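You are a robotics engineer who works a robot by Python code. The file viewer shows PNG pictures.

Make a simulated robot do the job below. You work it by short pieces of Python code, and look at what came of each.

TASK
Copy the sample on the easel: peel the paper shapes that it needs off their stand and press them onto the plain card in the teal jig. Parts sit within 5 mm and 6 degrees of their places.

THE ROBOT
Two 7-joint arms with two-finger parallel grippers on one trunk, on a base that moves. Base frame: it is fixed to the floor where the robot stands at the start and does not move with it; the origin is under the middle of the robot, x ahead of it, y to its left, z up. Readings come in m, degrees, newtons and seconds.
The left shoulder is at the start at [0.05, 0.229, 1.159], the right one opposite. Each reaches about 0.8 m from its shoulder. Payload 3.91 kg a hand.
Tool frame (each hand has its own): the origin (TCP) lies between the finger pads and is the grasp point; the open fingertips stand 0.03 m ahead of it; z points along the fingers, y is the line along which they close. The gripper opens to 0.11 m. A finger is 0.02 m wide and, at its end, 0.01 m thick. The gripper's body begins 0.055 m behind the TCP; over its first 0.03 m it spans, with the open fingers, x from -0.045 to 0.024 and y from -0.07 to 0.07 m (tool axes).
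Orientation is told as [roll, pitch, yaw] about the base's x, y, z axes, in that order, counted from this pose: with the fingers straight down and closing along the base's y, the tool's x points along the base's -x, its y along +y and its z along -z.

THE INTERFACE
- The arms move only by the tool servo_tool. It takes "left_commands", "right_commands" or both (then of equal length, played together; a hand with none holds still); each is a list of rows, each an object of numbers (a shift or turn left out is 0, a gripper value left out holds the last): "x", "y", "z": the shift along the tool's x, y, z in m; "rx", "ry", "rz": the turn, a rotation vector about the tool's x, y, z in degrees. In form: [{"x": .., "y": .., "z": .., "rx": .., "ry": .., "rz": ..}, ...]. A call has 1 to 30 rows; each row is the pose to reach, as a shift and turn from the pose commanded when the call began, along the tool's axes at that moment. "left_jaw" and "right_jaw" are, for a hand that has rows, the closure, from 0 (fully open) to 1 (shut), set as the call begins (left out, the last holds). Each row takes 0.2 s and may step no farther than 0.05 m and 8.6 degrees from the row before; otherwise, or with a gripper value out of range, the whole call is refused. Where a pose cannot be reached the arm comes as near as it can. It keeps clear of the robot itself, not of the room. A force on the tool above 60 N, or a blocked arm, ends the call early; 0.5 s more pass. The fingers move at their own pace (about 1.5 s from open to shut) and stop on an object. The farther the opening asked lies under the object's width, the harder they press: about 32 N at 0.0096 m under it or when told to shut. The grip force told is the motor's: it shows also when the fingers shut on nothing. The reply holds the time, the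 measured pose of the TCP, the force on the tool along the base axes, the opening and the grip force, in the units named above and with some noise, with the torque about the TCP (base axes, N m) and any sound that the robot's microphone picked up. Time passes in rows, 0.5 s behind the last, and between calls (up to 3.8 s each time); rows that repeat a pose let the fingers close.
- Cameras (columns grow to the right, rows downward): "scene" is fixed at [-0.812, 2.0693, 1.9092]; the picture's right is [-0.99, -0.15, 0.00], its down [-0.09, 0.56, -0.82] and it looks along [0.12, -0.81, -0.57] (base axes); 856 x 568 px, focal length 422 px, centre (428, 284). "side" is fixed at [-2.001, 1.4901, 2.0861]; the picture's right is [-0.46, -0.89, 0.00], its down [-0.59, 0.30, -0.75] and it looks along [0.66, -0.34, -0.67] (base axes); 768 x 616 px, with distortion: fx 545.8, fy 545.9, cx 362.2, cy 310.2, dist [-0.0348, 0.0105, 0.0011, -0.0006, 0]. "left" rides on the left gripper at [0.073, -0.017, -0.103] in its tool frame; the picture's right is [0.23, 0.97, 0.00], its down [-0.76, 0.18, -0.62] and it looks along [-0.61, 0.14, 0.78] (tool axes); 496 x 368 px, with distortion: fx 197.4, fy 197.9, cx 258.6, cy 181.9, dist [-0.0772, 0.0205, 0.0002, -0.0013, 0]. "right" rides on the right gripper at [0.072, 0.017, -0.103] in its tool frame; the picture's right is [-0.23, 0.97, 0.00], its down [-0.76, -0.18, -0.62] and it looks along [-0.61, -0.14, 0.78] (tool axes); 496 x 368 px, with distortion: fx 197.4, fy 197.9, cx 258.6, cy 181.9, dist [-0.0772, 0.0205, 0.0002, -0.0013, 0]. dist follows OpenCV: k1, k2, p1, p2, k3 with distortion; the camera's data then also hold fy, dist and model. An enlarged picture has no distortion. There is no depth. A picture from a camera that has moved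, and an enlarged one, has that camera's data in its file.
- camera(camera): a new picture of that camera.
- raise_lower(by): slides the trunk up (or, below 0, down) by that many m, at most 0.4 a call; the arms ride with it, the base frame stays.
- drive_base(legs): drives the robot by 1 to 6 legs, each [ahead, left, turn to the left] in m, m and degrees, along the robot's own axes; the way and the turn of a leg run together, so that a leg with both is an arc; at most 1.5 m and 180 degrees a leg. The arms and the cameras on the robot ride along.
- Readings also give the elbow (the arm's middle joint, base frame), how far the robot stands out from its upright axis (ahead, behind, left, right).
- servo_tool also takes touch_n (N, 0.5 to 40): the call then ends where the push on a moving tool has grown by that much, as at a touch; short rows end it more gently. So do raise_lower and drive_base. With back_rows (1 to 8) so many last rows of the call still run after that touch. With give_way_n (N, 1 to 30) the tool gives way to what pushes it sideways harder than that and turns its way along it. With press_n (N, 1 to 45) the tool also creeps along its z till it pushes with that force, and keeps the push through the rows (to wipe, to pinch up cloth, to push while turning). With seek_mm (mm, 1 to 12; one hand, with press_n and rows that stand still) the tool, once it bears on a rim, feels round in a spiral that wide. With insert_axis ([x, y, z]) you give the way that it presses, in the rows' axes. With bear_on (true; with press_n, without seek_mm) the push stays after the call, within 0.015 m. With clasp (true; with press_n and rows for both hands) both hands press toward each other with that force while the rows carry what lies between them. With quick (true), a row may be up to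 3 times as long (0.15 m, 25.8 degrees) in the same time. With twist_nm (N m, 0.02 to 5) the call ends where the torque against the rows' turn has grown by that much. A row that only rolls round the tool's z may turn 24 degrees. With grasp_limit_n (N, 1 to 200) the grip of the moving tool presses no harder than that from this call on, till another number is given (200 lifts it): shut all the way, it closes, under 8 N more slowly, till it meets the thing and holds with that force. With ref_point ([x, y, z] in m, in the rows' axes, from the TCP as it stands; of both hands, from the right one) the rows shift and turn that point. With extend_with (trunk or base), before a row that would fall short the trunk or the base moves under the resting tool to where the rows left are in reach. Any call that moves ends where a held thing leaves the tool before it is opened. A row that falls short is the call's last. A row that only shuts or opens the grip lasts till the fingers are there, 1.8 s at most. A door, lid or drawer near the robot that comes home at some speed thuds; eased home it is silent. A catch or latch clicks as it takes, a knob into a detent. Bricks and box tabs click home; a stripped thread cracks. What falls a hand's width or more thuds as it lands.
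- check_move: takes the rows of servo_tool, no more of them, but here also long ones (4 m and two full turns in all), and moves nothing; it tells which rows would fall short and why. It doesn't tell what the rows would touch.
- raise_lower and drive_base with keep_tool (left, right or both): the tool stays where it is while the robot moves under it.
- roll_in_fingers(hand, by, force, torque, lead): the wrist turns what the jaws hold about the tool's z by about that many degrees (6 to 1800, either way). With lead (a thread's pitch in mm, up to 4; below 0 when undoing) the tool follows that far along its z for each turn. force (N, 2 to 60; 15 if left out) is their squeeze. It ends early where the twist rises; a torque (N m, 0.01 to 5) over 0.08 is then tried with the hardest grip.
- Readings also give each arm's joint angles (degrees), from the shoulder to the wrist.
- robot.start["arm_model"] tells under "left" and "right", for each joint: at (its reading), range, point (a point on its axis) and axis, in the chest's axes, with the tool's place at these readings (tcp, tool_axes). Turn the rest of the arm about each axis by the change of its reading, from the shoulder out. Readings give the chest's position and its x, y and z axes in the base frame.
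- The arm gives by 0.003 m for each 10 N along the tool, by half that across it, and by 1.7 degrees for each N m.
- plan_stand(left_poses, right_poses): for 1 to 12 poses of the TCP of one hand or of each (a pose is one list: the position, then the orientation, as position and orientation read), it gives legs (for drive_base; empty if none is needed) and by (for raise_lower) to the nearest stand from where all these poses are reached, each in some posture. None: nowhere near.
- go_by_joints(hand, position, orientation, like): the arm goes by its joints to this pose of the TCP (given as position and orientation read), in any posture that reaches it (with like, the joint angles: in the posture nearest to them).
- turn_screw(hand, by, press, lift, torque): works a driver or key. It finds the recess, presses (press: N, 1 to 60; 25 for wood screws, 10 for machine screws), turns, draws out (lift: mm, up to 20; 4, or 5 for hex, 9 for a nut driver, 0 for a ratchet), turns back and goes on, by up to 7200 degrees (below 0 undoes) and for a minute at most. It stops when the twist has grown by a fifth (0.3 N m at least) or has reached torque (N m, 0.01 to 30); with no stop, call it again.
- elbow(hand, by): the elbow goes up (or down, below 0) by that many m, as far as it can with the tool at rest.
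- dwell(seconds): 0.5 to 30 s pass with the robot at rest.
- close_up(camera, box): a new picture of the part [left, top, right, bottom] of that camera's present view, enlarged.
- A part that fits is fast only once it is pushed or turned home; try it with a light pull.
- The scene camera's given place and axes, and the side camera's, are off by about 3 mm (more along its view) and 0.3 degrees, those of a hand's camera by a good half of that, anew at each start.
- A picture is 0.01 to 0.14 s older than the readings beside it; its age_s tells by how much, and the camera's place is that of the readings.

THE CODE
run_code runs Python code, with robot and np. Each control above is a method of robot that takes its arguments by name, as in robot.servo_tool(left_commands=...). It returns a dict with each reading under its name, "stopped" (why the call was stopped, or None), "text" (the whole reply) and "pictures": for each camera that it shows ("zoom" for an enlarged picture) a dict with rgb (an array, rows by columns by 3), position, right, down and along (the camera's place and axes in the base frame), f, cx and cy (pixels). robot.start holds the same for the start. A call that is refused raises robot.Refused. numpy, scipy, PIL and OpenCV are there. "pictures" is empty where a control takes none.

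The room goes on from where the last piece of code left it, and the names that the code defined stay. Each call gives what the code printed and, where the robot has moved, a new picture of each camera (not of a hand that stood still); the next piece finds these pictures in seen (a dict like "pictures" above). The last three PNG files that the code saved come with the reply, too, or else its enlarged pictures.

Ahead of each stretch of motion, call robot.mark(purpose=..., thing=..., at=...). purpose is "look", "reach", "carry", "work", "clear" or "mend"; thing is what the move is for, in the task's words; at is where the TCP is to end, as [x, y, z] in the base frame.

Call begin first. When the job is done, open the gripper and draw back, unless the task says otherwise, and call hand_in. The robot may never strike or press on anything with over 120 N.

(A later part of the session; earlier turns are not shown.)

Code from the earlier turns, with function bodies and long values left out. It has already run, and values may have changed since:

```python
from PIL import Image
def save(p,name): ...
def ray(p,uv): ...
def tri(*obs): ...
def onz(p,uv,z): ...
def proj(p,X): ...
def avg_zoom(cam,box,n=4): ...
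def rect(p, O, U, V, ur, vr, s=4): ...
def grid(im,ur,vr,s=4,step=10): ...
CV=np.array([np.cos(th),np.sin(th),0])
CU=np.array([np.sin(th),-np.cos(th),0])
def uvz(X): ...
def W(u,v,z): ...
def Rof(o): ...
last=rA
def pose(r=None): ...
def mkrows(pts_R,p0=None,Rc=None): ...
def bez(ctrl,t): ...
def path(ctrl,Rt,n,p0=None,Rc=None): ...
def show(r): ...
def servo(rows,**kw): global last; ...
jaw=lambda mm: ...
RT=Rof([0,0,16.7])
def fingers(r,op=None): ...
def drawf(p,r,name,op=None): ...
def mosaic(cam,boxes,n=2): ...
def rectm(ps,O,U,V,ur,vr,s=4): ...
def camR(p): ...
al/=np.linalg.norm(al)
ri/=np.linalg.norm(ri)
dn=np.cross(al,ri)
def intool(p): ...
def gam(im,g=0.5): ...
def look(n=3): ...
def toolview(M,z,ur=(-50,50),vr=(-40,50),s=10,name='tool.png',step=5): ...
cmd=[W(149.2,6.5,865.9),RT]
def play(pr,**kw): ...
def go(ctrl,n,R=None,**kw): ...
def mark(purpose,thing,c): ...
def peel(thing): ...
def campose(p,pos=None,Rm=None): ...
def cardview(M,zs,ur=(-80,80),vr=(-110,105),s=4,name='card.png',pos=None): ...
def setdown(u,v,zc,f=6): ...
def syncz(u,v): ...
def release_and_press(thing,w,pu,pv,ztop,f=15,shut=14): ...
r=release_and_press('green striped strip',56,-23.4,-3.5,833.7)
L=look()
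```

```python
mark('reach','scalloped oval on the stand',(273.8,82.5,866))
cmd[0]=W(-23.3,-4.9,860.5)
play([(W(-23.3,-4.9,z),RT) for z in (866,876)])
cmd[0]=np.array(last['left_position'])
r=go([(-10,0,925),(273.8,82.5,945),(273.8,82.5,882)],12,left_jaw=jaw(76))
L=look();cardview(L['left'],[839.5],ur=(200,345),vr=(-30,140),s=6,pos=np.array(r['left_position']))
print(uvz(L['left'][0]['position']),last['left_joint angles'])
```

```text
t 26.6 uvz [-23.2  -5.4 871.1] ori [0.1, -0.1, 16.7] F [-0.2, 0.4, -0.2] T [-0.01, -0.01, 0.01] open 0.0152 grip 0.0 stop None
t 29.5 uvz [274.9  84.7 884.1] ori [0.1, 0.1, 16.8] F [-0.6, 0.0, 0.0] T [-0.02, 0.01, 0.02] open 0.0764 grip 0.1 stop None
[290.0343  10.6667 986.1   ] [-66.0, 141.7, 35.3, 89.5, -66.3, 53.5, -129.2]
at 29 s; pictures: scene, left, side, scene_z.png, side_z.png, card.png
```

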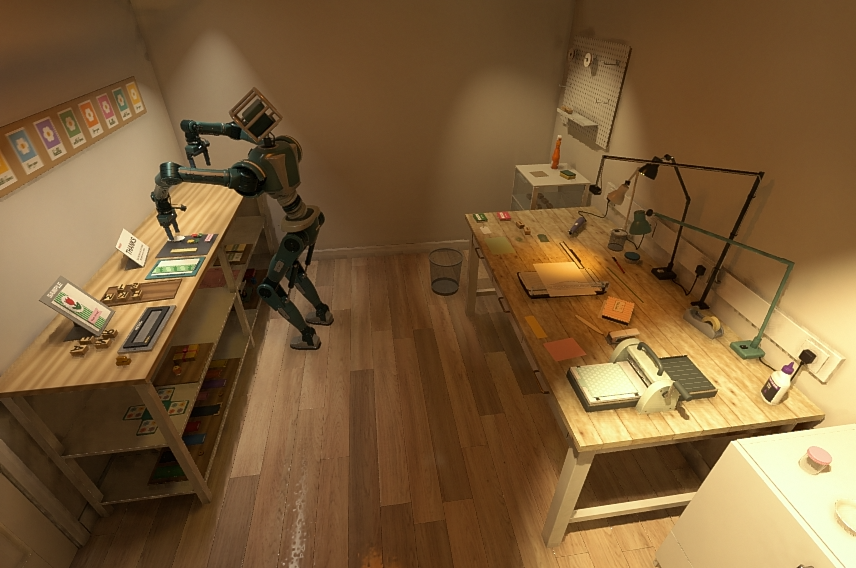

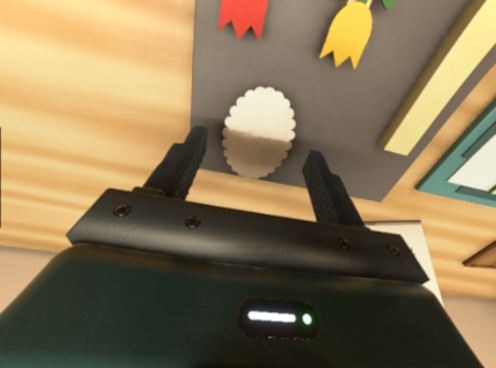

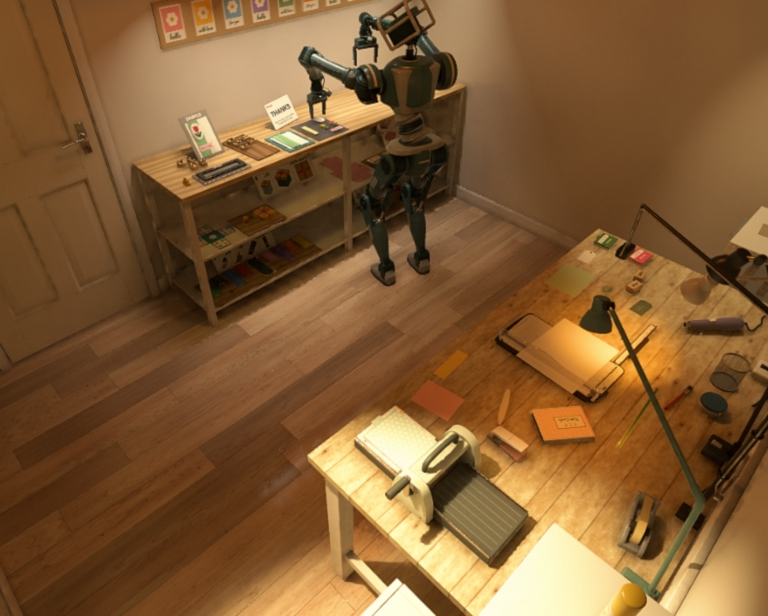

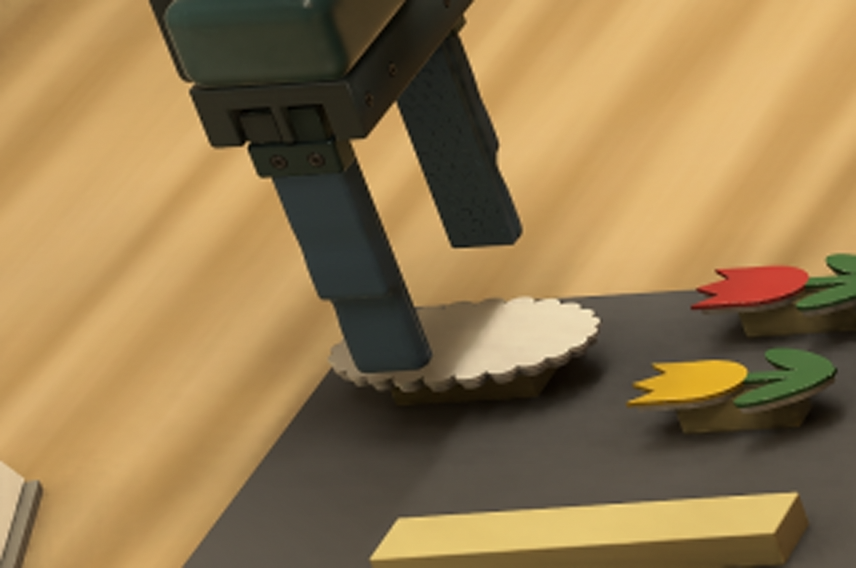

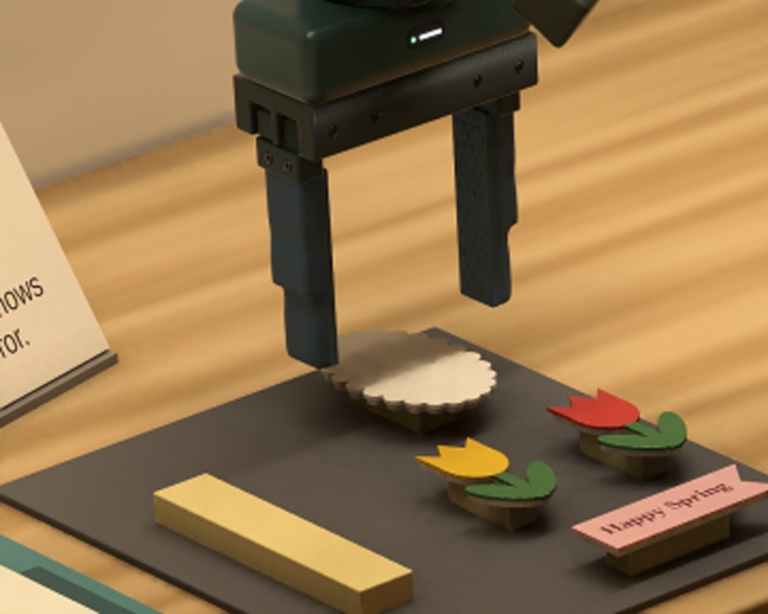

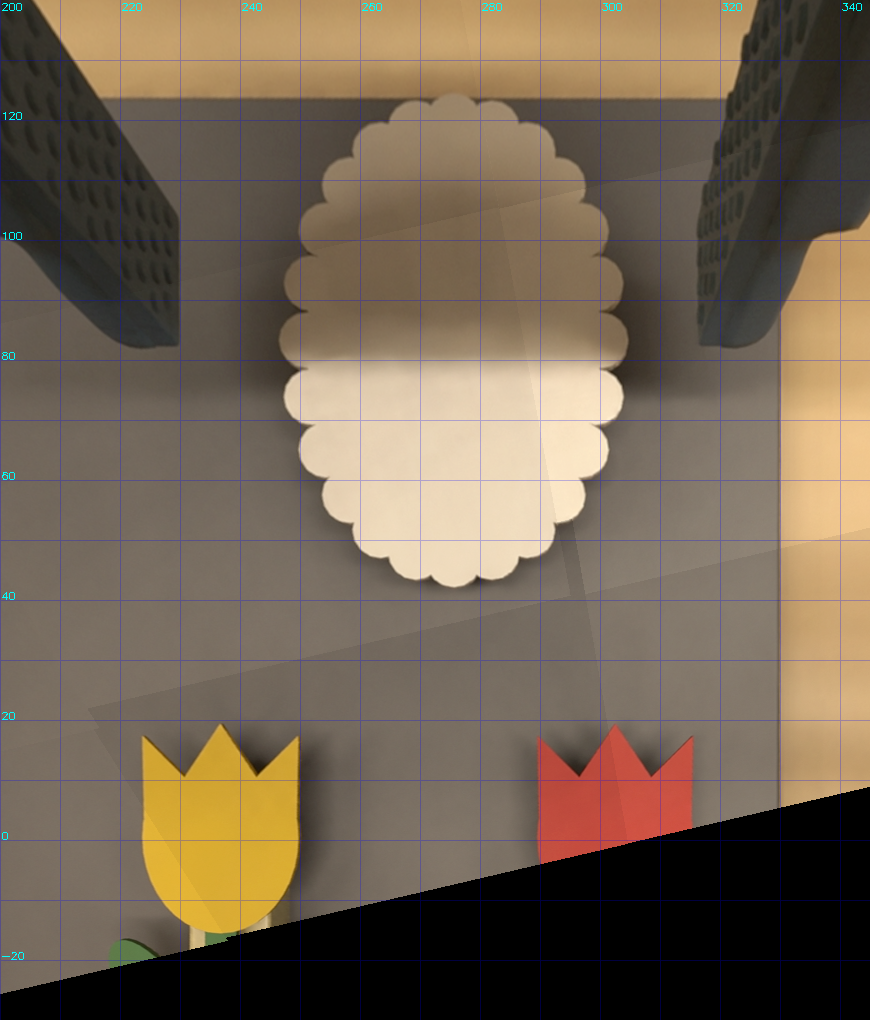

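```python
cmd[0]=W(274.3,84.1,883.5)
r=go([(275.0,82.7,865.9)],4)
assert abs(uvz(r['left_position'])[2]-865.9)<1.5
r=play([(cmd[0],cmd[1])]*5,left_jaw=1.0,grasp_limit_n=12)
assert 0.053<r['left_opening']<0.060 and r['left_grasp_force']>5
r=peel('scalloped oval: peel it off the stand')
L=look();toolview(L['left'],.0265,vr=(-50,50))
```

```text
t 30.6 uvz [274.   82.4 864.6] ori [0.1, 0.0, 16.8] F [-0.2, -1.0, -0.2] T [0.01, 0.03, -0.02] open 0.0764 grip 0.1 stop None
t 33.5 uvz [274.1  82.4 865.1] ori [0.1, 0.0, 16.8] F [-0.2, 0.0, 0.2] T [-0.01, 0.01, 0.0] open 0.0572 grip 9.3 stop None
t 35.4 uvz [273.2  83.  884.6] ori [0.1, 0.0, 16.8] F [0.0, -0.3, 0.5] T [-0.02, -0.03, 0.02] open 0.0572 grip 9.9 stop None
at 35 s; pictures: scene, left, side, scene_z.png, side_z.png, tool.png
```

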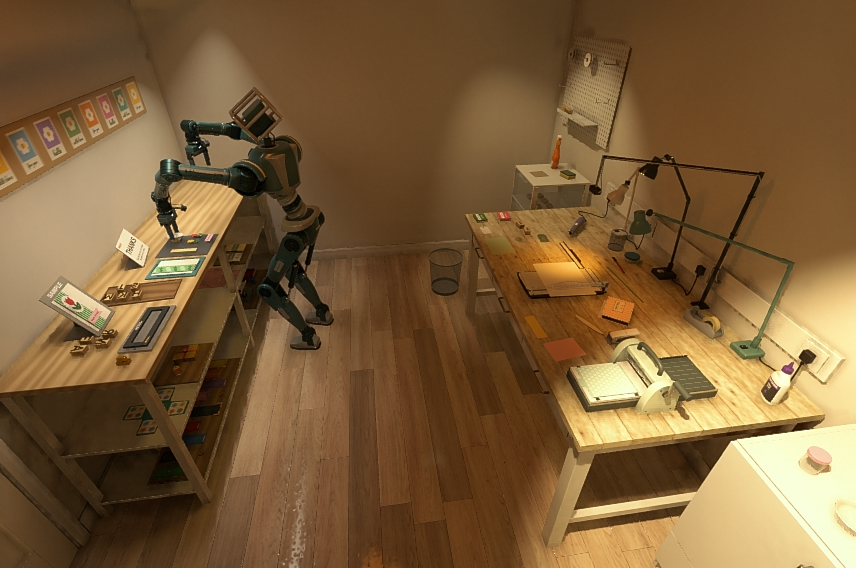

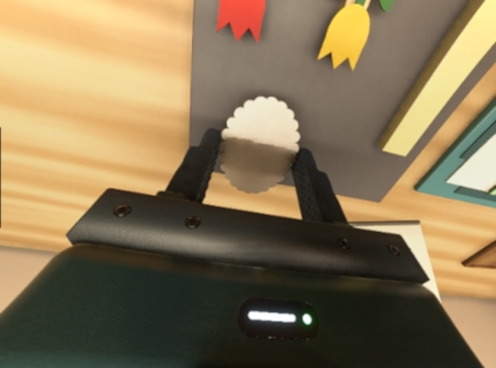

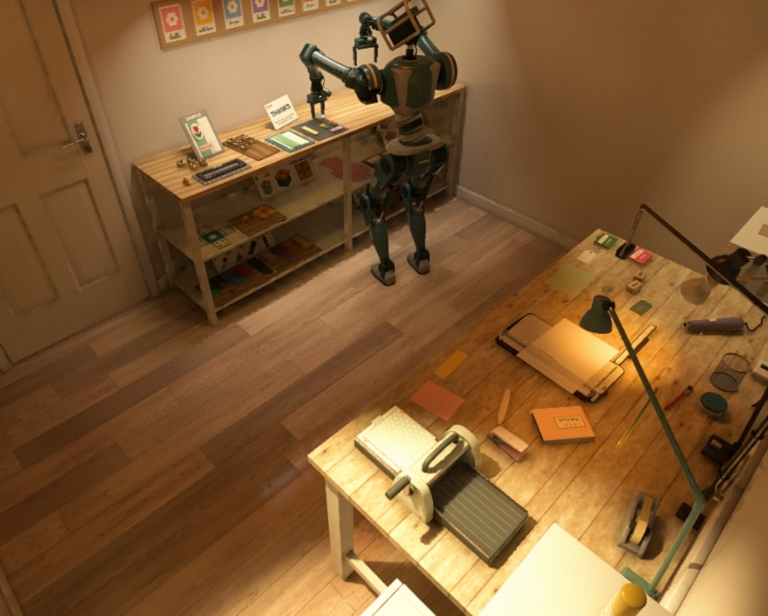

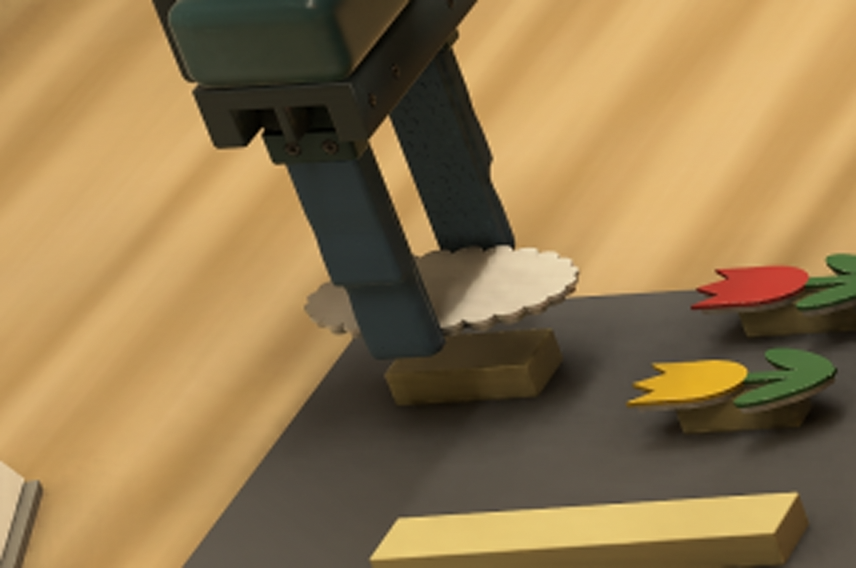

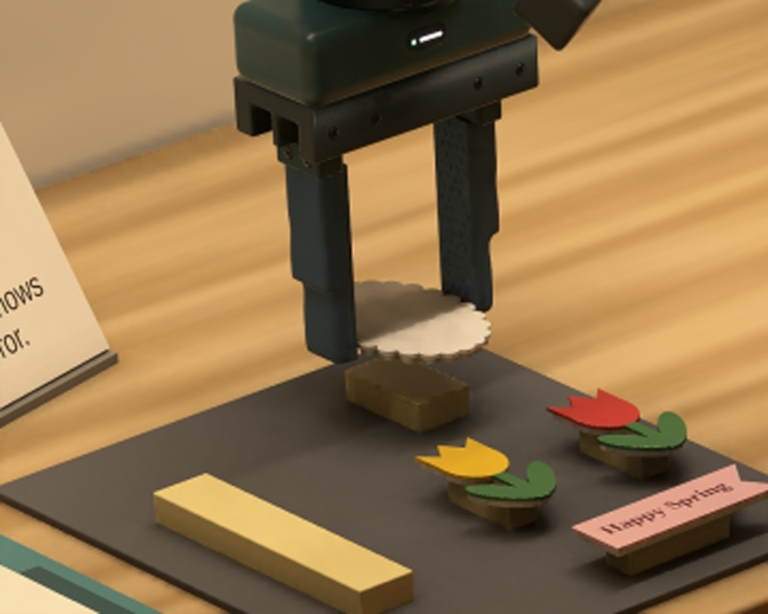

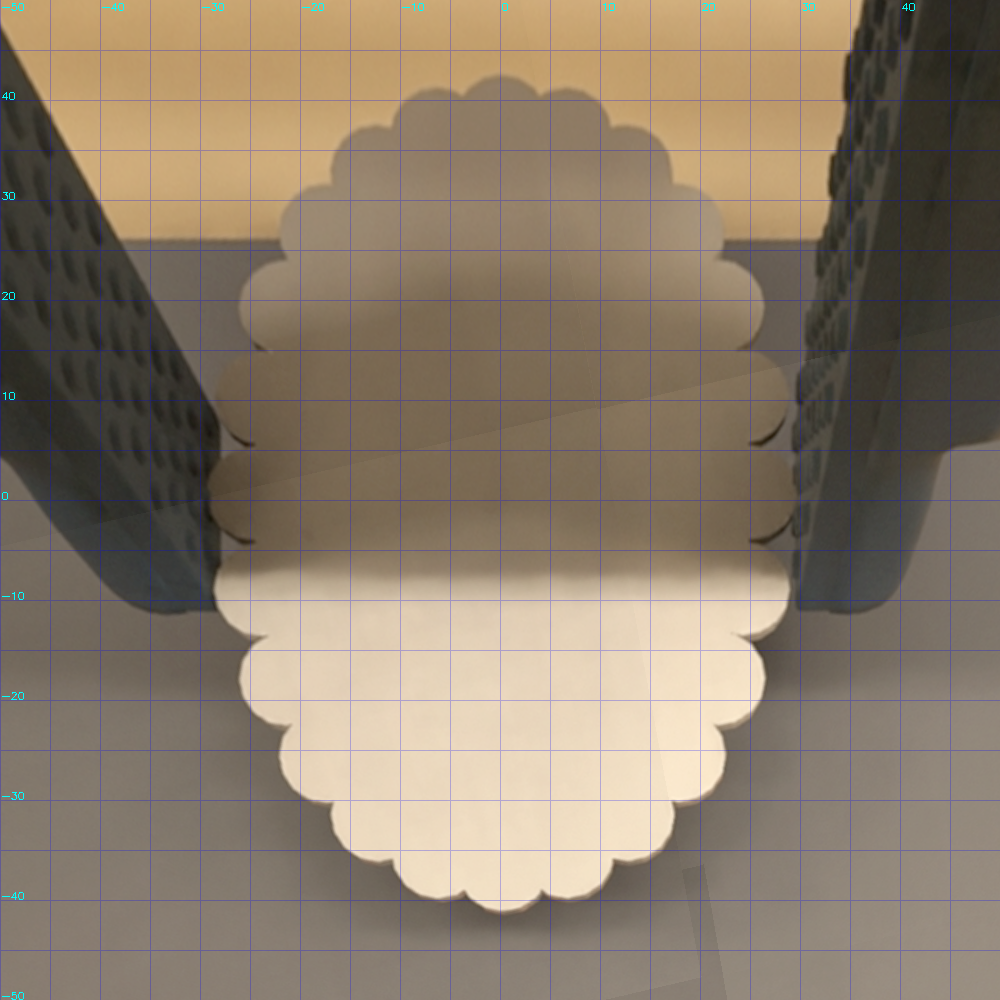

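```python
cmd[0]=W(273.8,82.6,884.8)
mark('carry','scalloped oval to the card',(-23.3,32.6,863))
r=go([(230,72,915),(-23.3,32.6,930),(-23.3,32.6,871)],13)
L=look();cardview(L['left'],[829.7,845.7])
print(last['left_joint angles'])
```

```text
t 38.3 uvz [-22.7  35.  871. ] ori [0.2, -0.1, 16.8] F [0.0, 0.4, -0.7] T [0.0, 0.02, 0.01] open 0.0572 grip 9.6 stop None
[-33.6, 101.1, 4.6, 87.5, -78.2, 61.4, -164.9]
at 38 s; pictures: scene, left, side, scene_z.png, side_z.png, card.png
```

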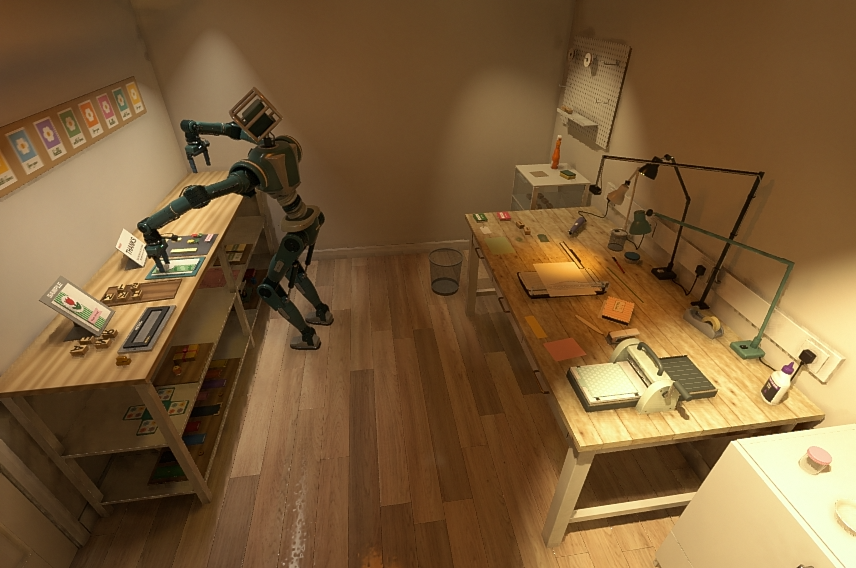

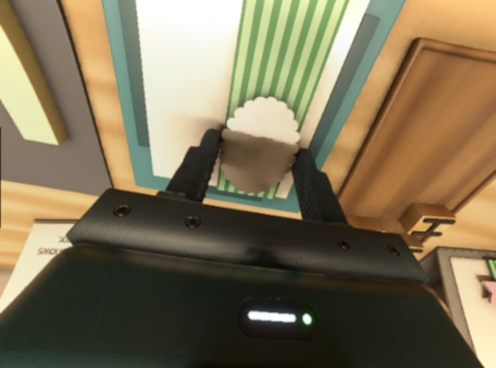

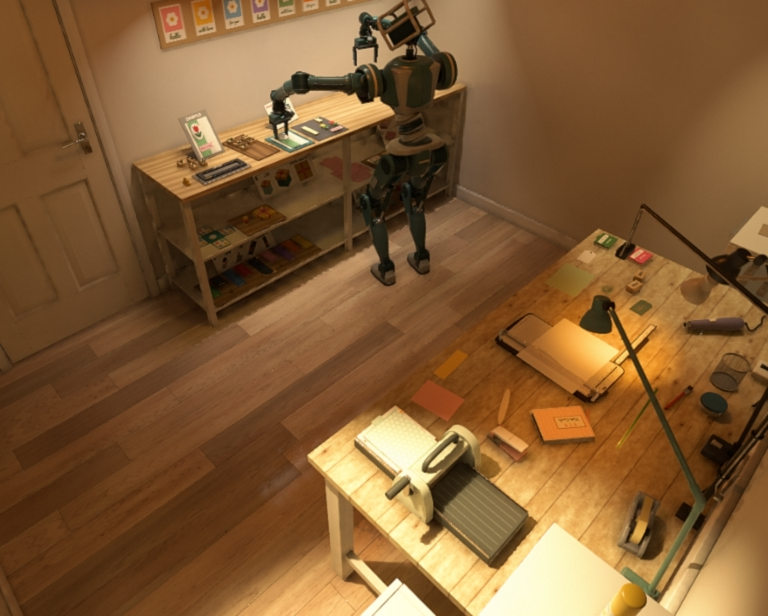

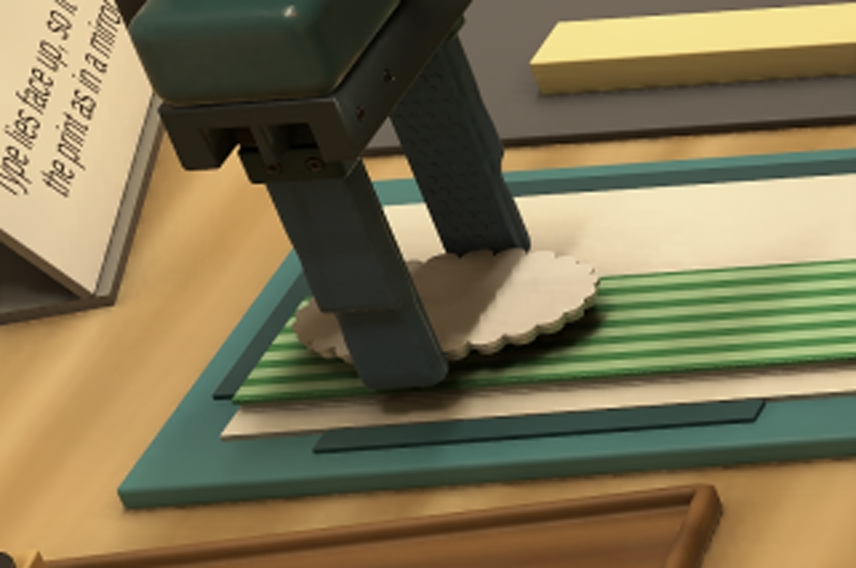

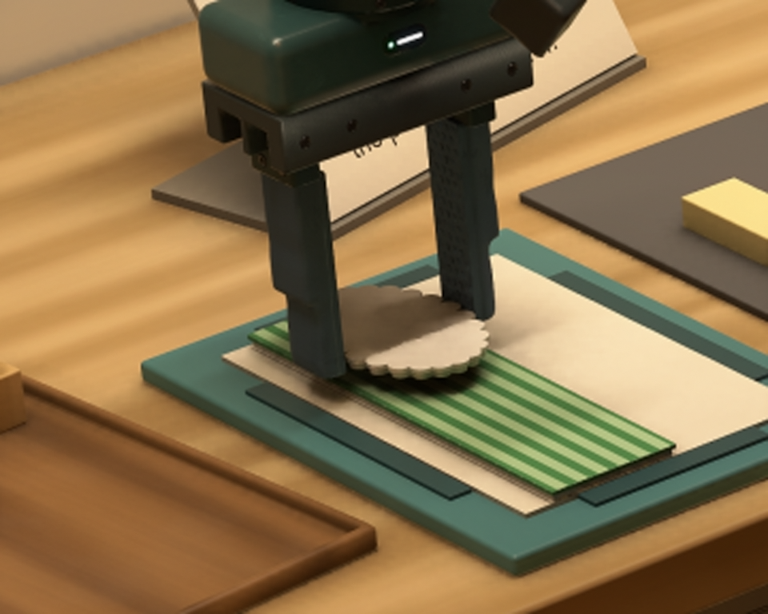

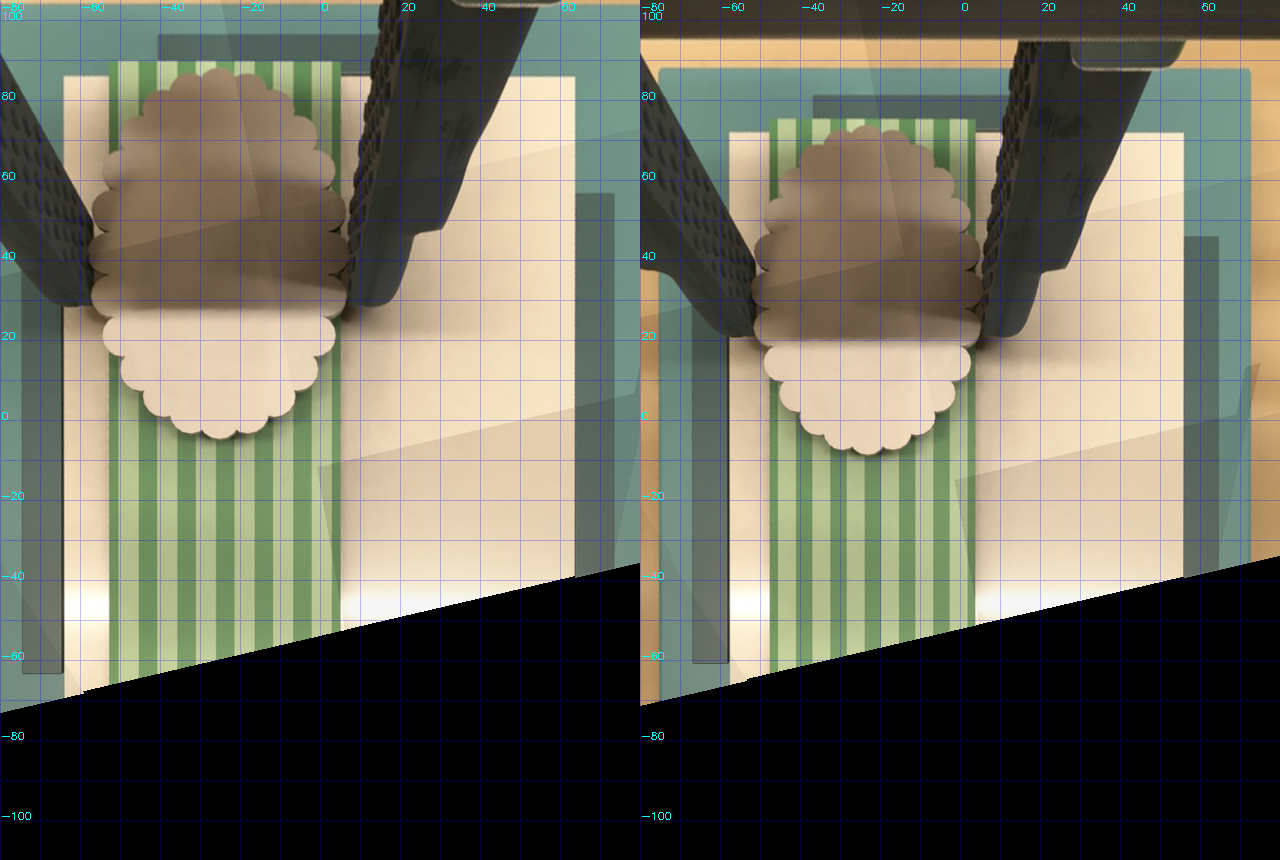

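```python
r=setdown(-23.6,32.6,862.8)
assert r['stopped'] and 'force' in r['stopped']
L=look();cardview(L['left'],[829.7,837.6],pos=np.array(r['left_position']))
```

```text
t 40.9 uvz [-22.2  33.9 862.8] ori [0.2, -0.1, 16.8] F [0.1, 0.1, 1.1] T [0.0, 0.0, -0.01] open 0.0572 grip 9.4 stop stopped in row 9 (left hand): the force on the tool changed by as much as was asked; the commanded pose now lies on the row's line, as far along as the tool got
t: 40.9
left_position: [0.6496, 0.6049, 0.8628]
left_orientation: [0.2, -0.1, 16.8]
left_contact_force: [0.1, 0.1, 1.1]
left_ft_torque: [0.0, 0.0, -0.01]
left_opening: 0.0572
left_grasp_force: 9.4
left_joint angles: [-36.8, 101.7, 5.9, 87.0, -77.4, 59.5, -165.2]
left_elbow: [0.3919, 0.5771, 1.201]
right_position: [0.6997, 0.0781, 1.1573]
right_orientation: [0.1, 0.0, 0.0]
right_contact_force: [-0.2, 0.7, -1.3]
right_ft_torque: [-0.02, -0.01, -0.02]
right_opening: 0.11
right_grasp_force: 0.1
right_joint angles: [106.8, 6.2, -76.5, 81.7, -75.0, 107.0, -100.2]
right_elbow: [0.6318, -0.1971, 1.2538]
left joints allow a turn about the tool's z of: [0.0, -360.0]
trunk travel left (down, up): [-0.38, 0.123]
robot x, y, heading: [0.2841, 0.0478, 0.1]
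stands out: [0.46, 0.295, 0.621, 0.305]
chest position: [0.2839, 0.0446, 1.1599]
chest axes: [[1.0, -0.0001, 0.0001], [0.0001, 1.0, 0.0001], [-0.0001, -0.0001, 1.0]]
stopped in row 9 (left hand): the force on the tool changed by as much as was asked; the commanded pose now lies on the row's line, as far along as the tool got
at 41 s; pictures: scene, left, side, scene_z.png, side_z.png, card.png
```

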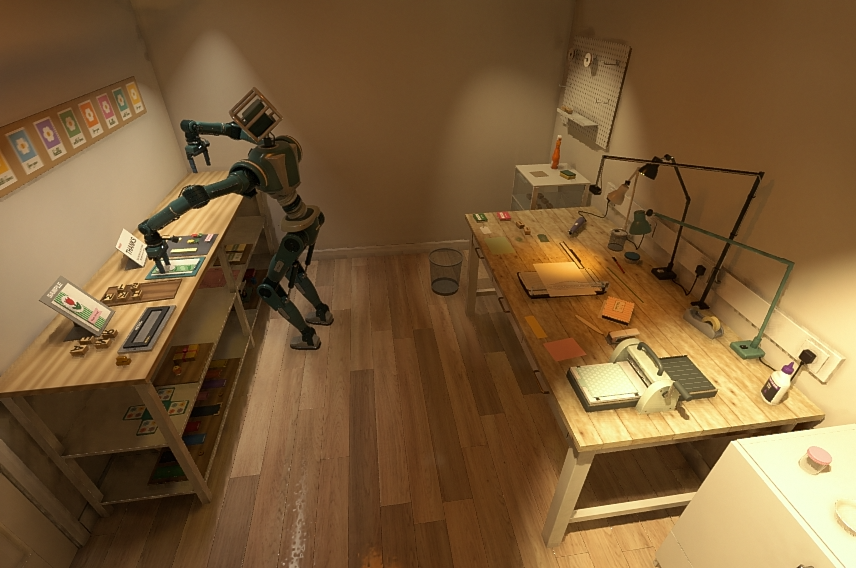

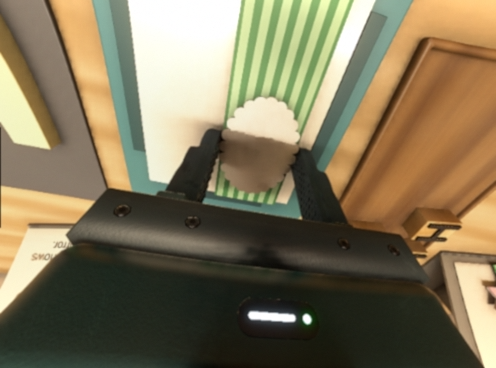

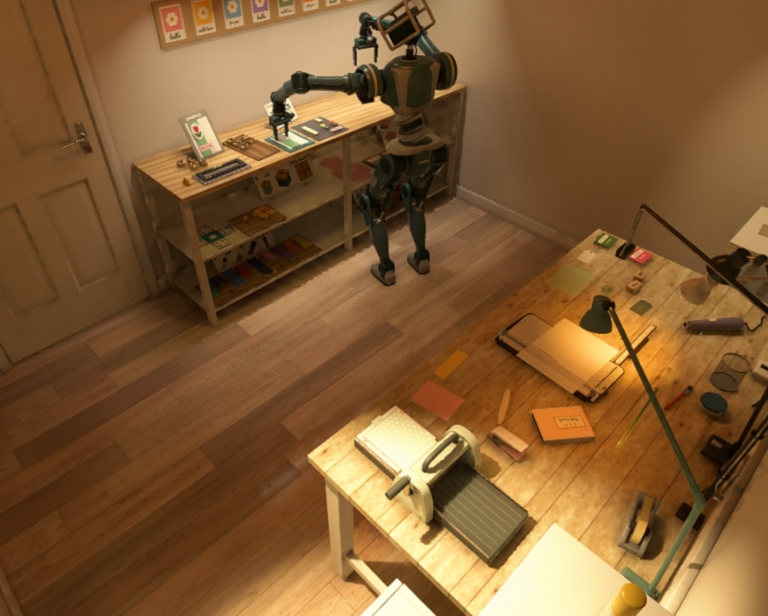

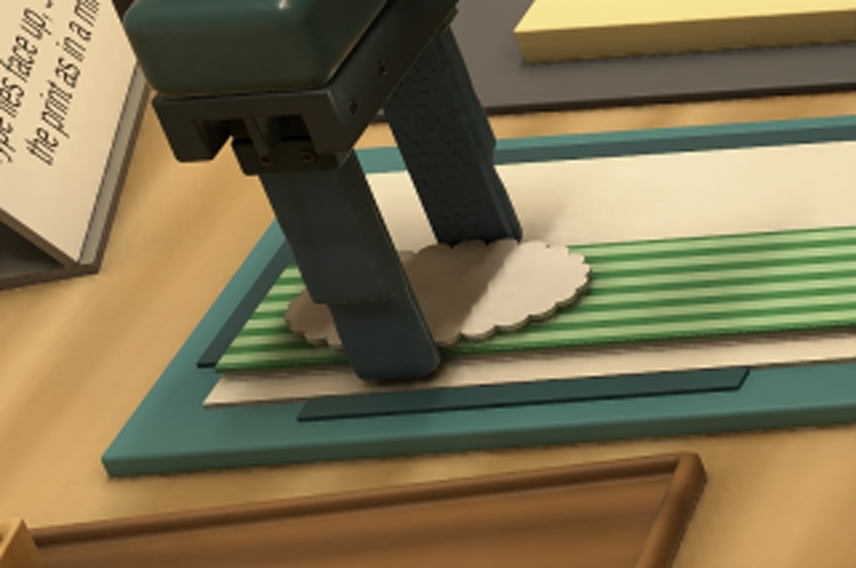

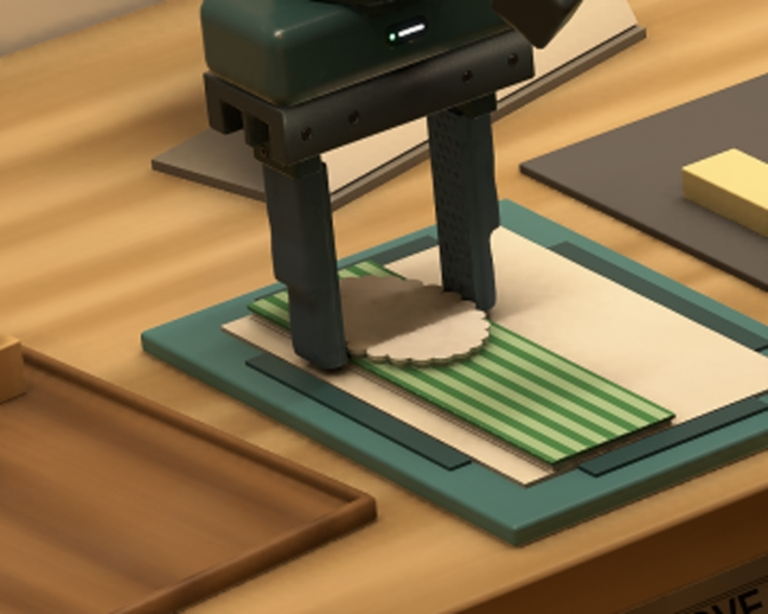

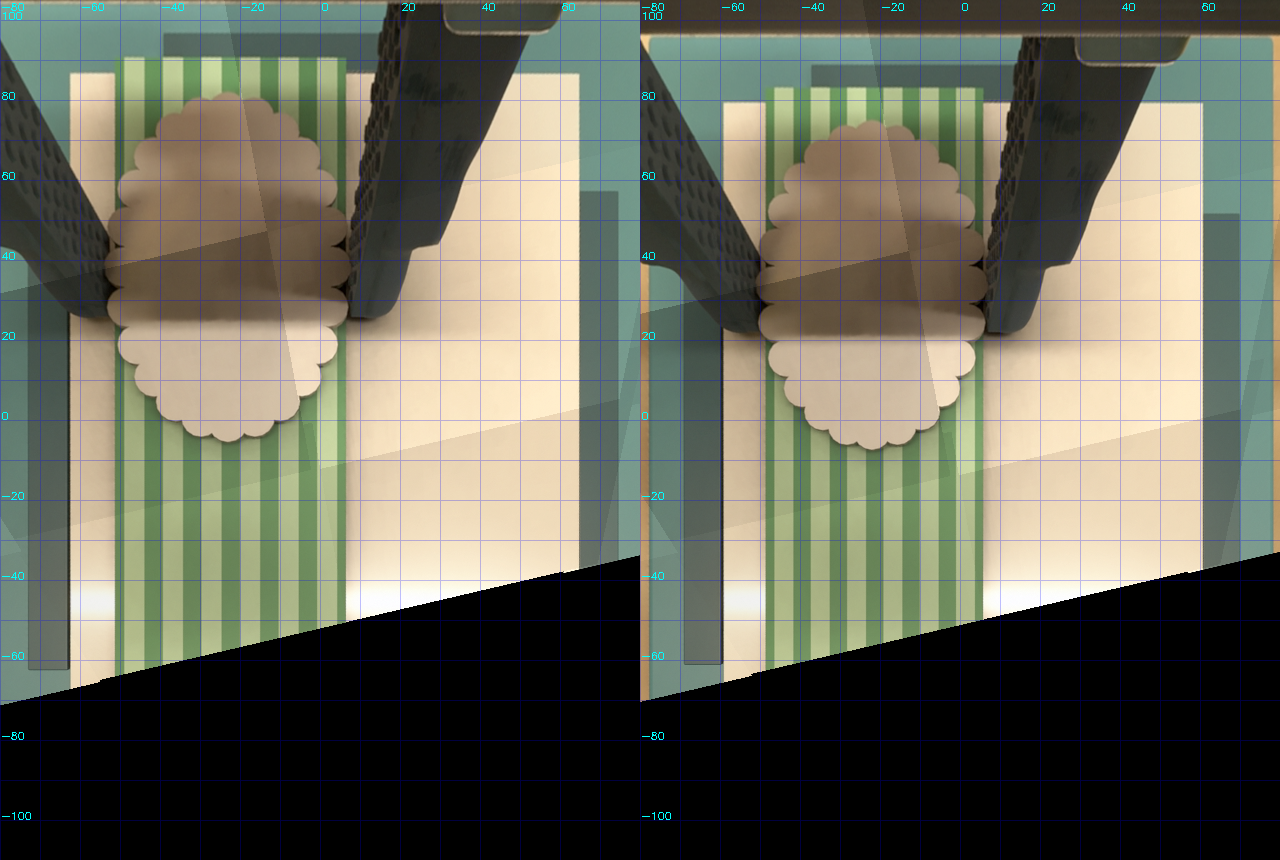

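```python
syncz(-23.2,33.0);cmd[0][2]-=0.001
r=release_and_press('scalloped oval',58,-23.2,33.5,837.5)
def leave():
    u,v,z=uvz(last['left_position']);cmd[0]=W(u,v,z-7.5)
    play([(W(u,v,z+d),cmd[1]) for d in (-1,9)])
    cmd[0]=np.array(last['left_position'])
mark('reach','red tulip on the stand',(301.5,3,866))
leave()
r=go([(-10,32,925),(301.5,3,945),(301.5,3,882)],12,left_jaw=jaw(42))
L=look();cardview(L['left'],[839.5],ur=(210,345),vr=(-105,50),s=6,pos=np.array(r['left_position']))
print(uvz(L['left'][0]['position']),last['left_joint angles'])
```

```text
t 42.7 uvz [-22.8  33.4 876. ] ori [0.0, -0.1, 16.7] F [0.0, -0.4, -0.4] T [0.02, -0.01, 0.01] open 0.0685 grip 0.1 stop None
t 47.7 uvz [-22.1  32.8 867.8] ori [0.0, -0.1, 16.8] F [-0.3, -0.8, 0.5] T [0.01, 0.01, -0.02] open 0.0142 grip 0.0 stop None
t 49.9 uvz [-22.5  33.1 866.8] ori [0.2, -0.3, 16.7] F [-2.3, 1.6, 14.4] T [-0.06, 0.14, -0.04] open 0.0142 grip 0.1 stop None
t: 49.9
left_position: [0.6488, 0.605, 0.8668]
left_orientation: [0.2, -0.3, 16.7]
left_contact_force: [-2.3, 1.6, 14.4]
left_mean force: [-3.11, 0.41, 14.02]
left_ft_torque: [-0.06, 0.14, -0.04]
left_opening: 0.0142
left_grasp_force: 0.1
left_joint angles: [-35.8, 101.6, 5.7, 87.1, -77.6, 60.3, -165.1]
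left_elbow: [0.3862, 0.577, 1.2014]
right_position: [0.6991, 0.0778, 1.1573]
right_orientation: [0.2, -0.1, 0.0]
right_contact_force: [-0.1, 0.5, 0.4]
right_mean force: [-0.11, -0.1, 0.05]
right_ft_torque: [-0.02, 0.0, 0.0]
right_opening: 0.11
right_grasp_force: 0.1
right_joint angles: [106.8, 6.2, -76.5, 81.8, -75.0, 107.0, -100.1]
right_elbow: [0.6318, -0.1971, 1.2538]
left joints allow a turn about the tool's z of: [0.0, -360.0]
trunk travel left (down, up): [-0.38, 0.123]
robot x, y, heading: [0.284, 0.0478, 0.1]
stands out: [0.459, 0.295, 0.621, 0.306]
chest position: [0.2821, 0.044, 1.1611]
chest axes: [[1.0, 0.0, 0.0011], [0.0, 1.0, 0.0013], [-0.0011, -0.0013, 1.0]]
t 50.8 uvz [-23.3  33.1 875.2] ori [-0.1, -0.1, 16.7] F [0.2, 0.5, 0.1] T [0.05, 0.02, -0.01] open 0.0142 grip 0.1 stop None
t 53.6 uvz [303.1   2.  882.9] ori [0.1, -0.1, 16.8] F [-0.6, 0.0, 0.1] T [-0.01, 0.01, 0.0] open 0.0426 grip 0.0 stop None
[319.7163 -69.9635 985.9   ] [-60.9, 142.0, 33.0, 108.5, -76.0, 48.6, -109.7]
at 54 s; pictures: scene, left, side, scene_z.png, side_z.png, card.png
```

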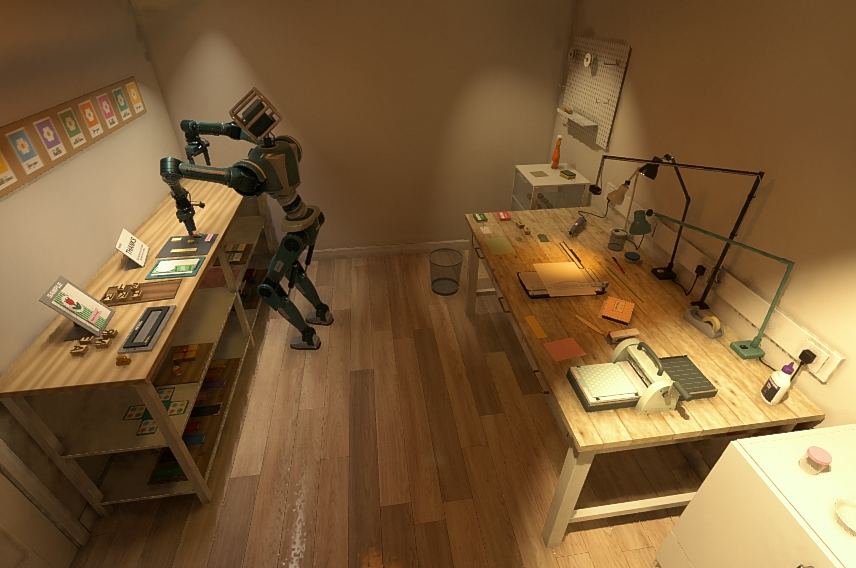

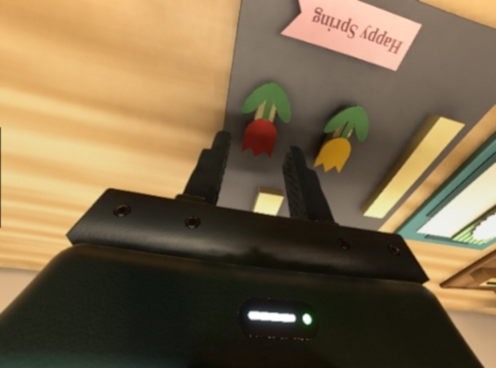

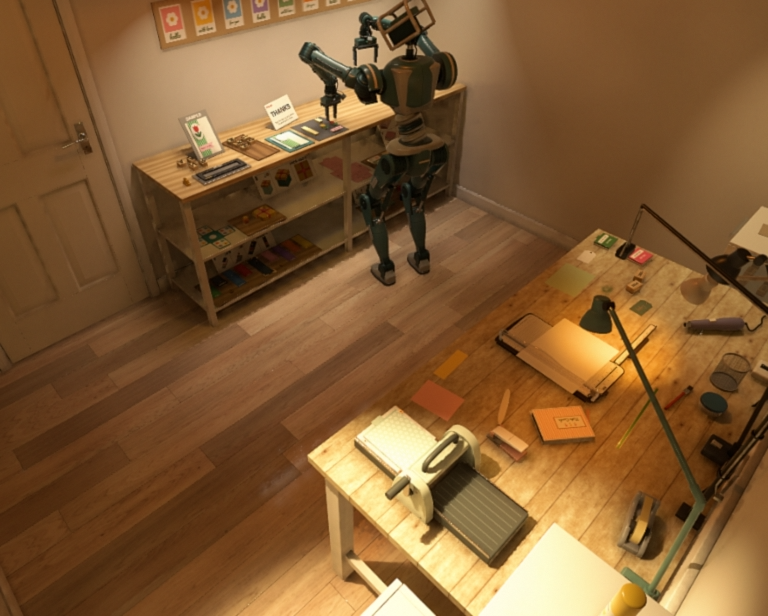

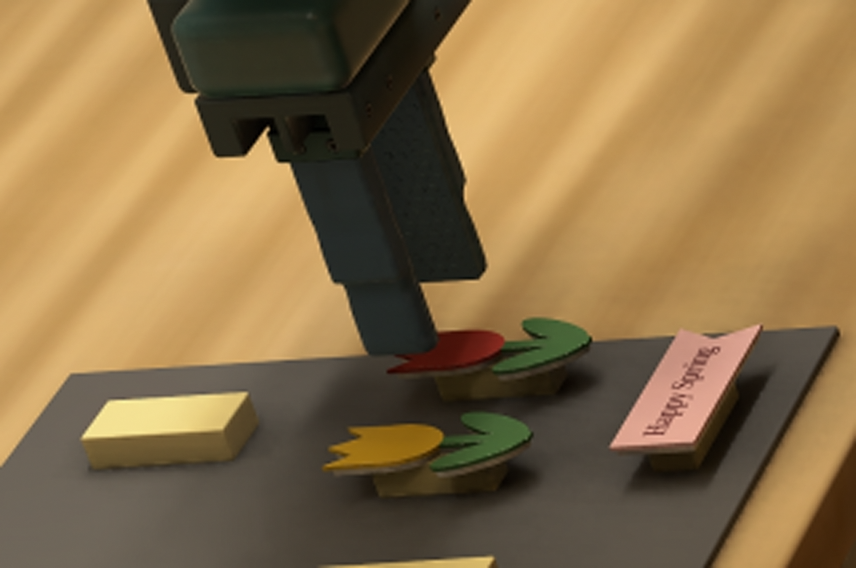

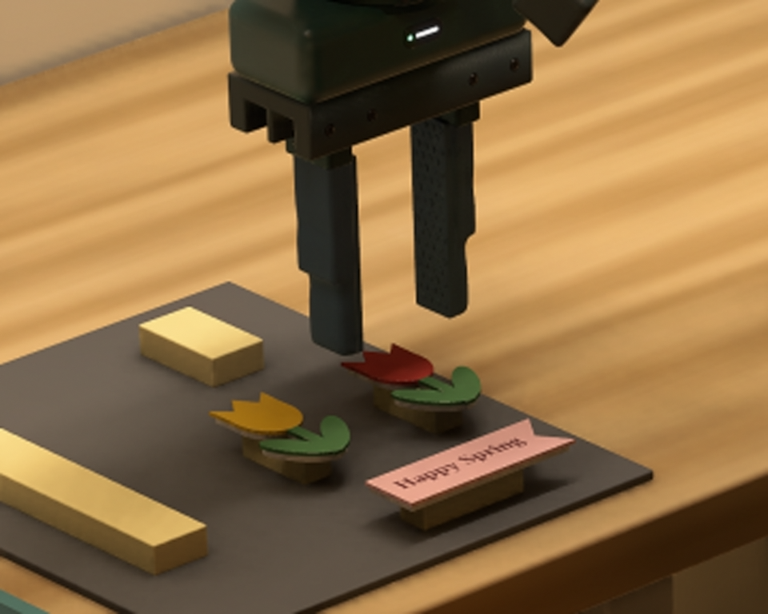

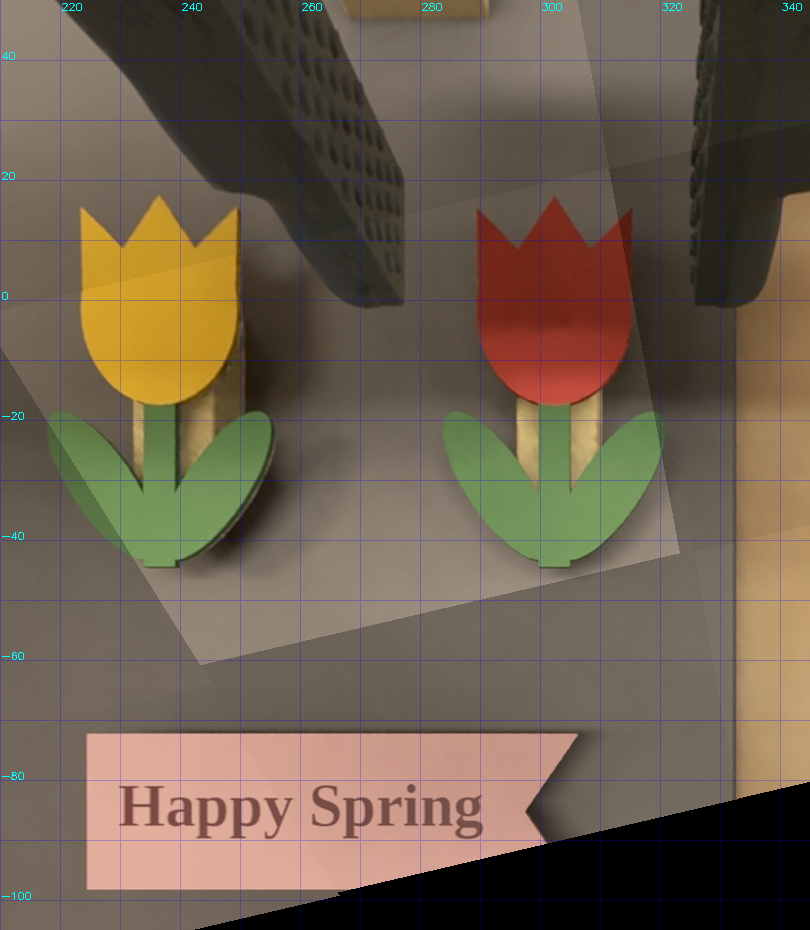

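```python
cmd[0]=W(303.1,2.0,882.9)
r=go([(302.5,1.5,866.2)],4)
assert abs(uvz(r['left_position'])[2]-866.1)<1.5
r=play([(cmd[0],cmd[1])]*5,left_jaw=1.0,grasp_limit_n=12)
assert 0.022<r['left_opening']<0.028 and r['left_grasp_force']>5
r=peel('red tulip: peel it off the stand')
L=look();toolview(L['left'],.0265,vr=(-55,35))
```

```text
t 54.6 uvz [302.4   1.3 865.7] ori [0.0, -0.1, 16.7] F [0.9, 0.5, 0.8] T [0.04, -0.03, 0.0] open 0.0426 grip 0.1 stop None
t 57.5 uvz [302.4   1.3 865.8] ori [0.0, -0.2, 16.7] F [-0.1, 0.1, -0.1] T [0.01, 0.01, 0.01] open 0.0254 grip 9.3 stop None
t 59.3 uvz [301.9   2.8 886.8] ori [0.0, -0.2, 16.6] F [0.0, 0.0, 0.9] T [-0.01, 0.03, 0.03] open 0.0254 grip 9.8 stop None
at 59 s; pictures: scene, left, side, scene_z.png, side_z.png, tool.png
```

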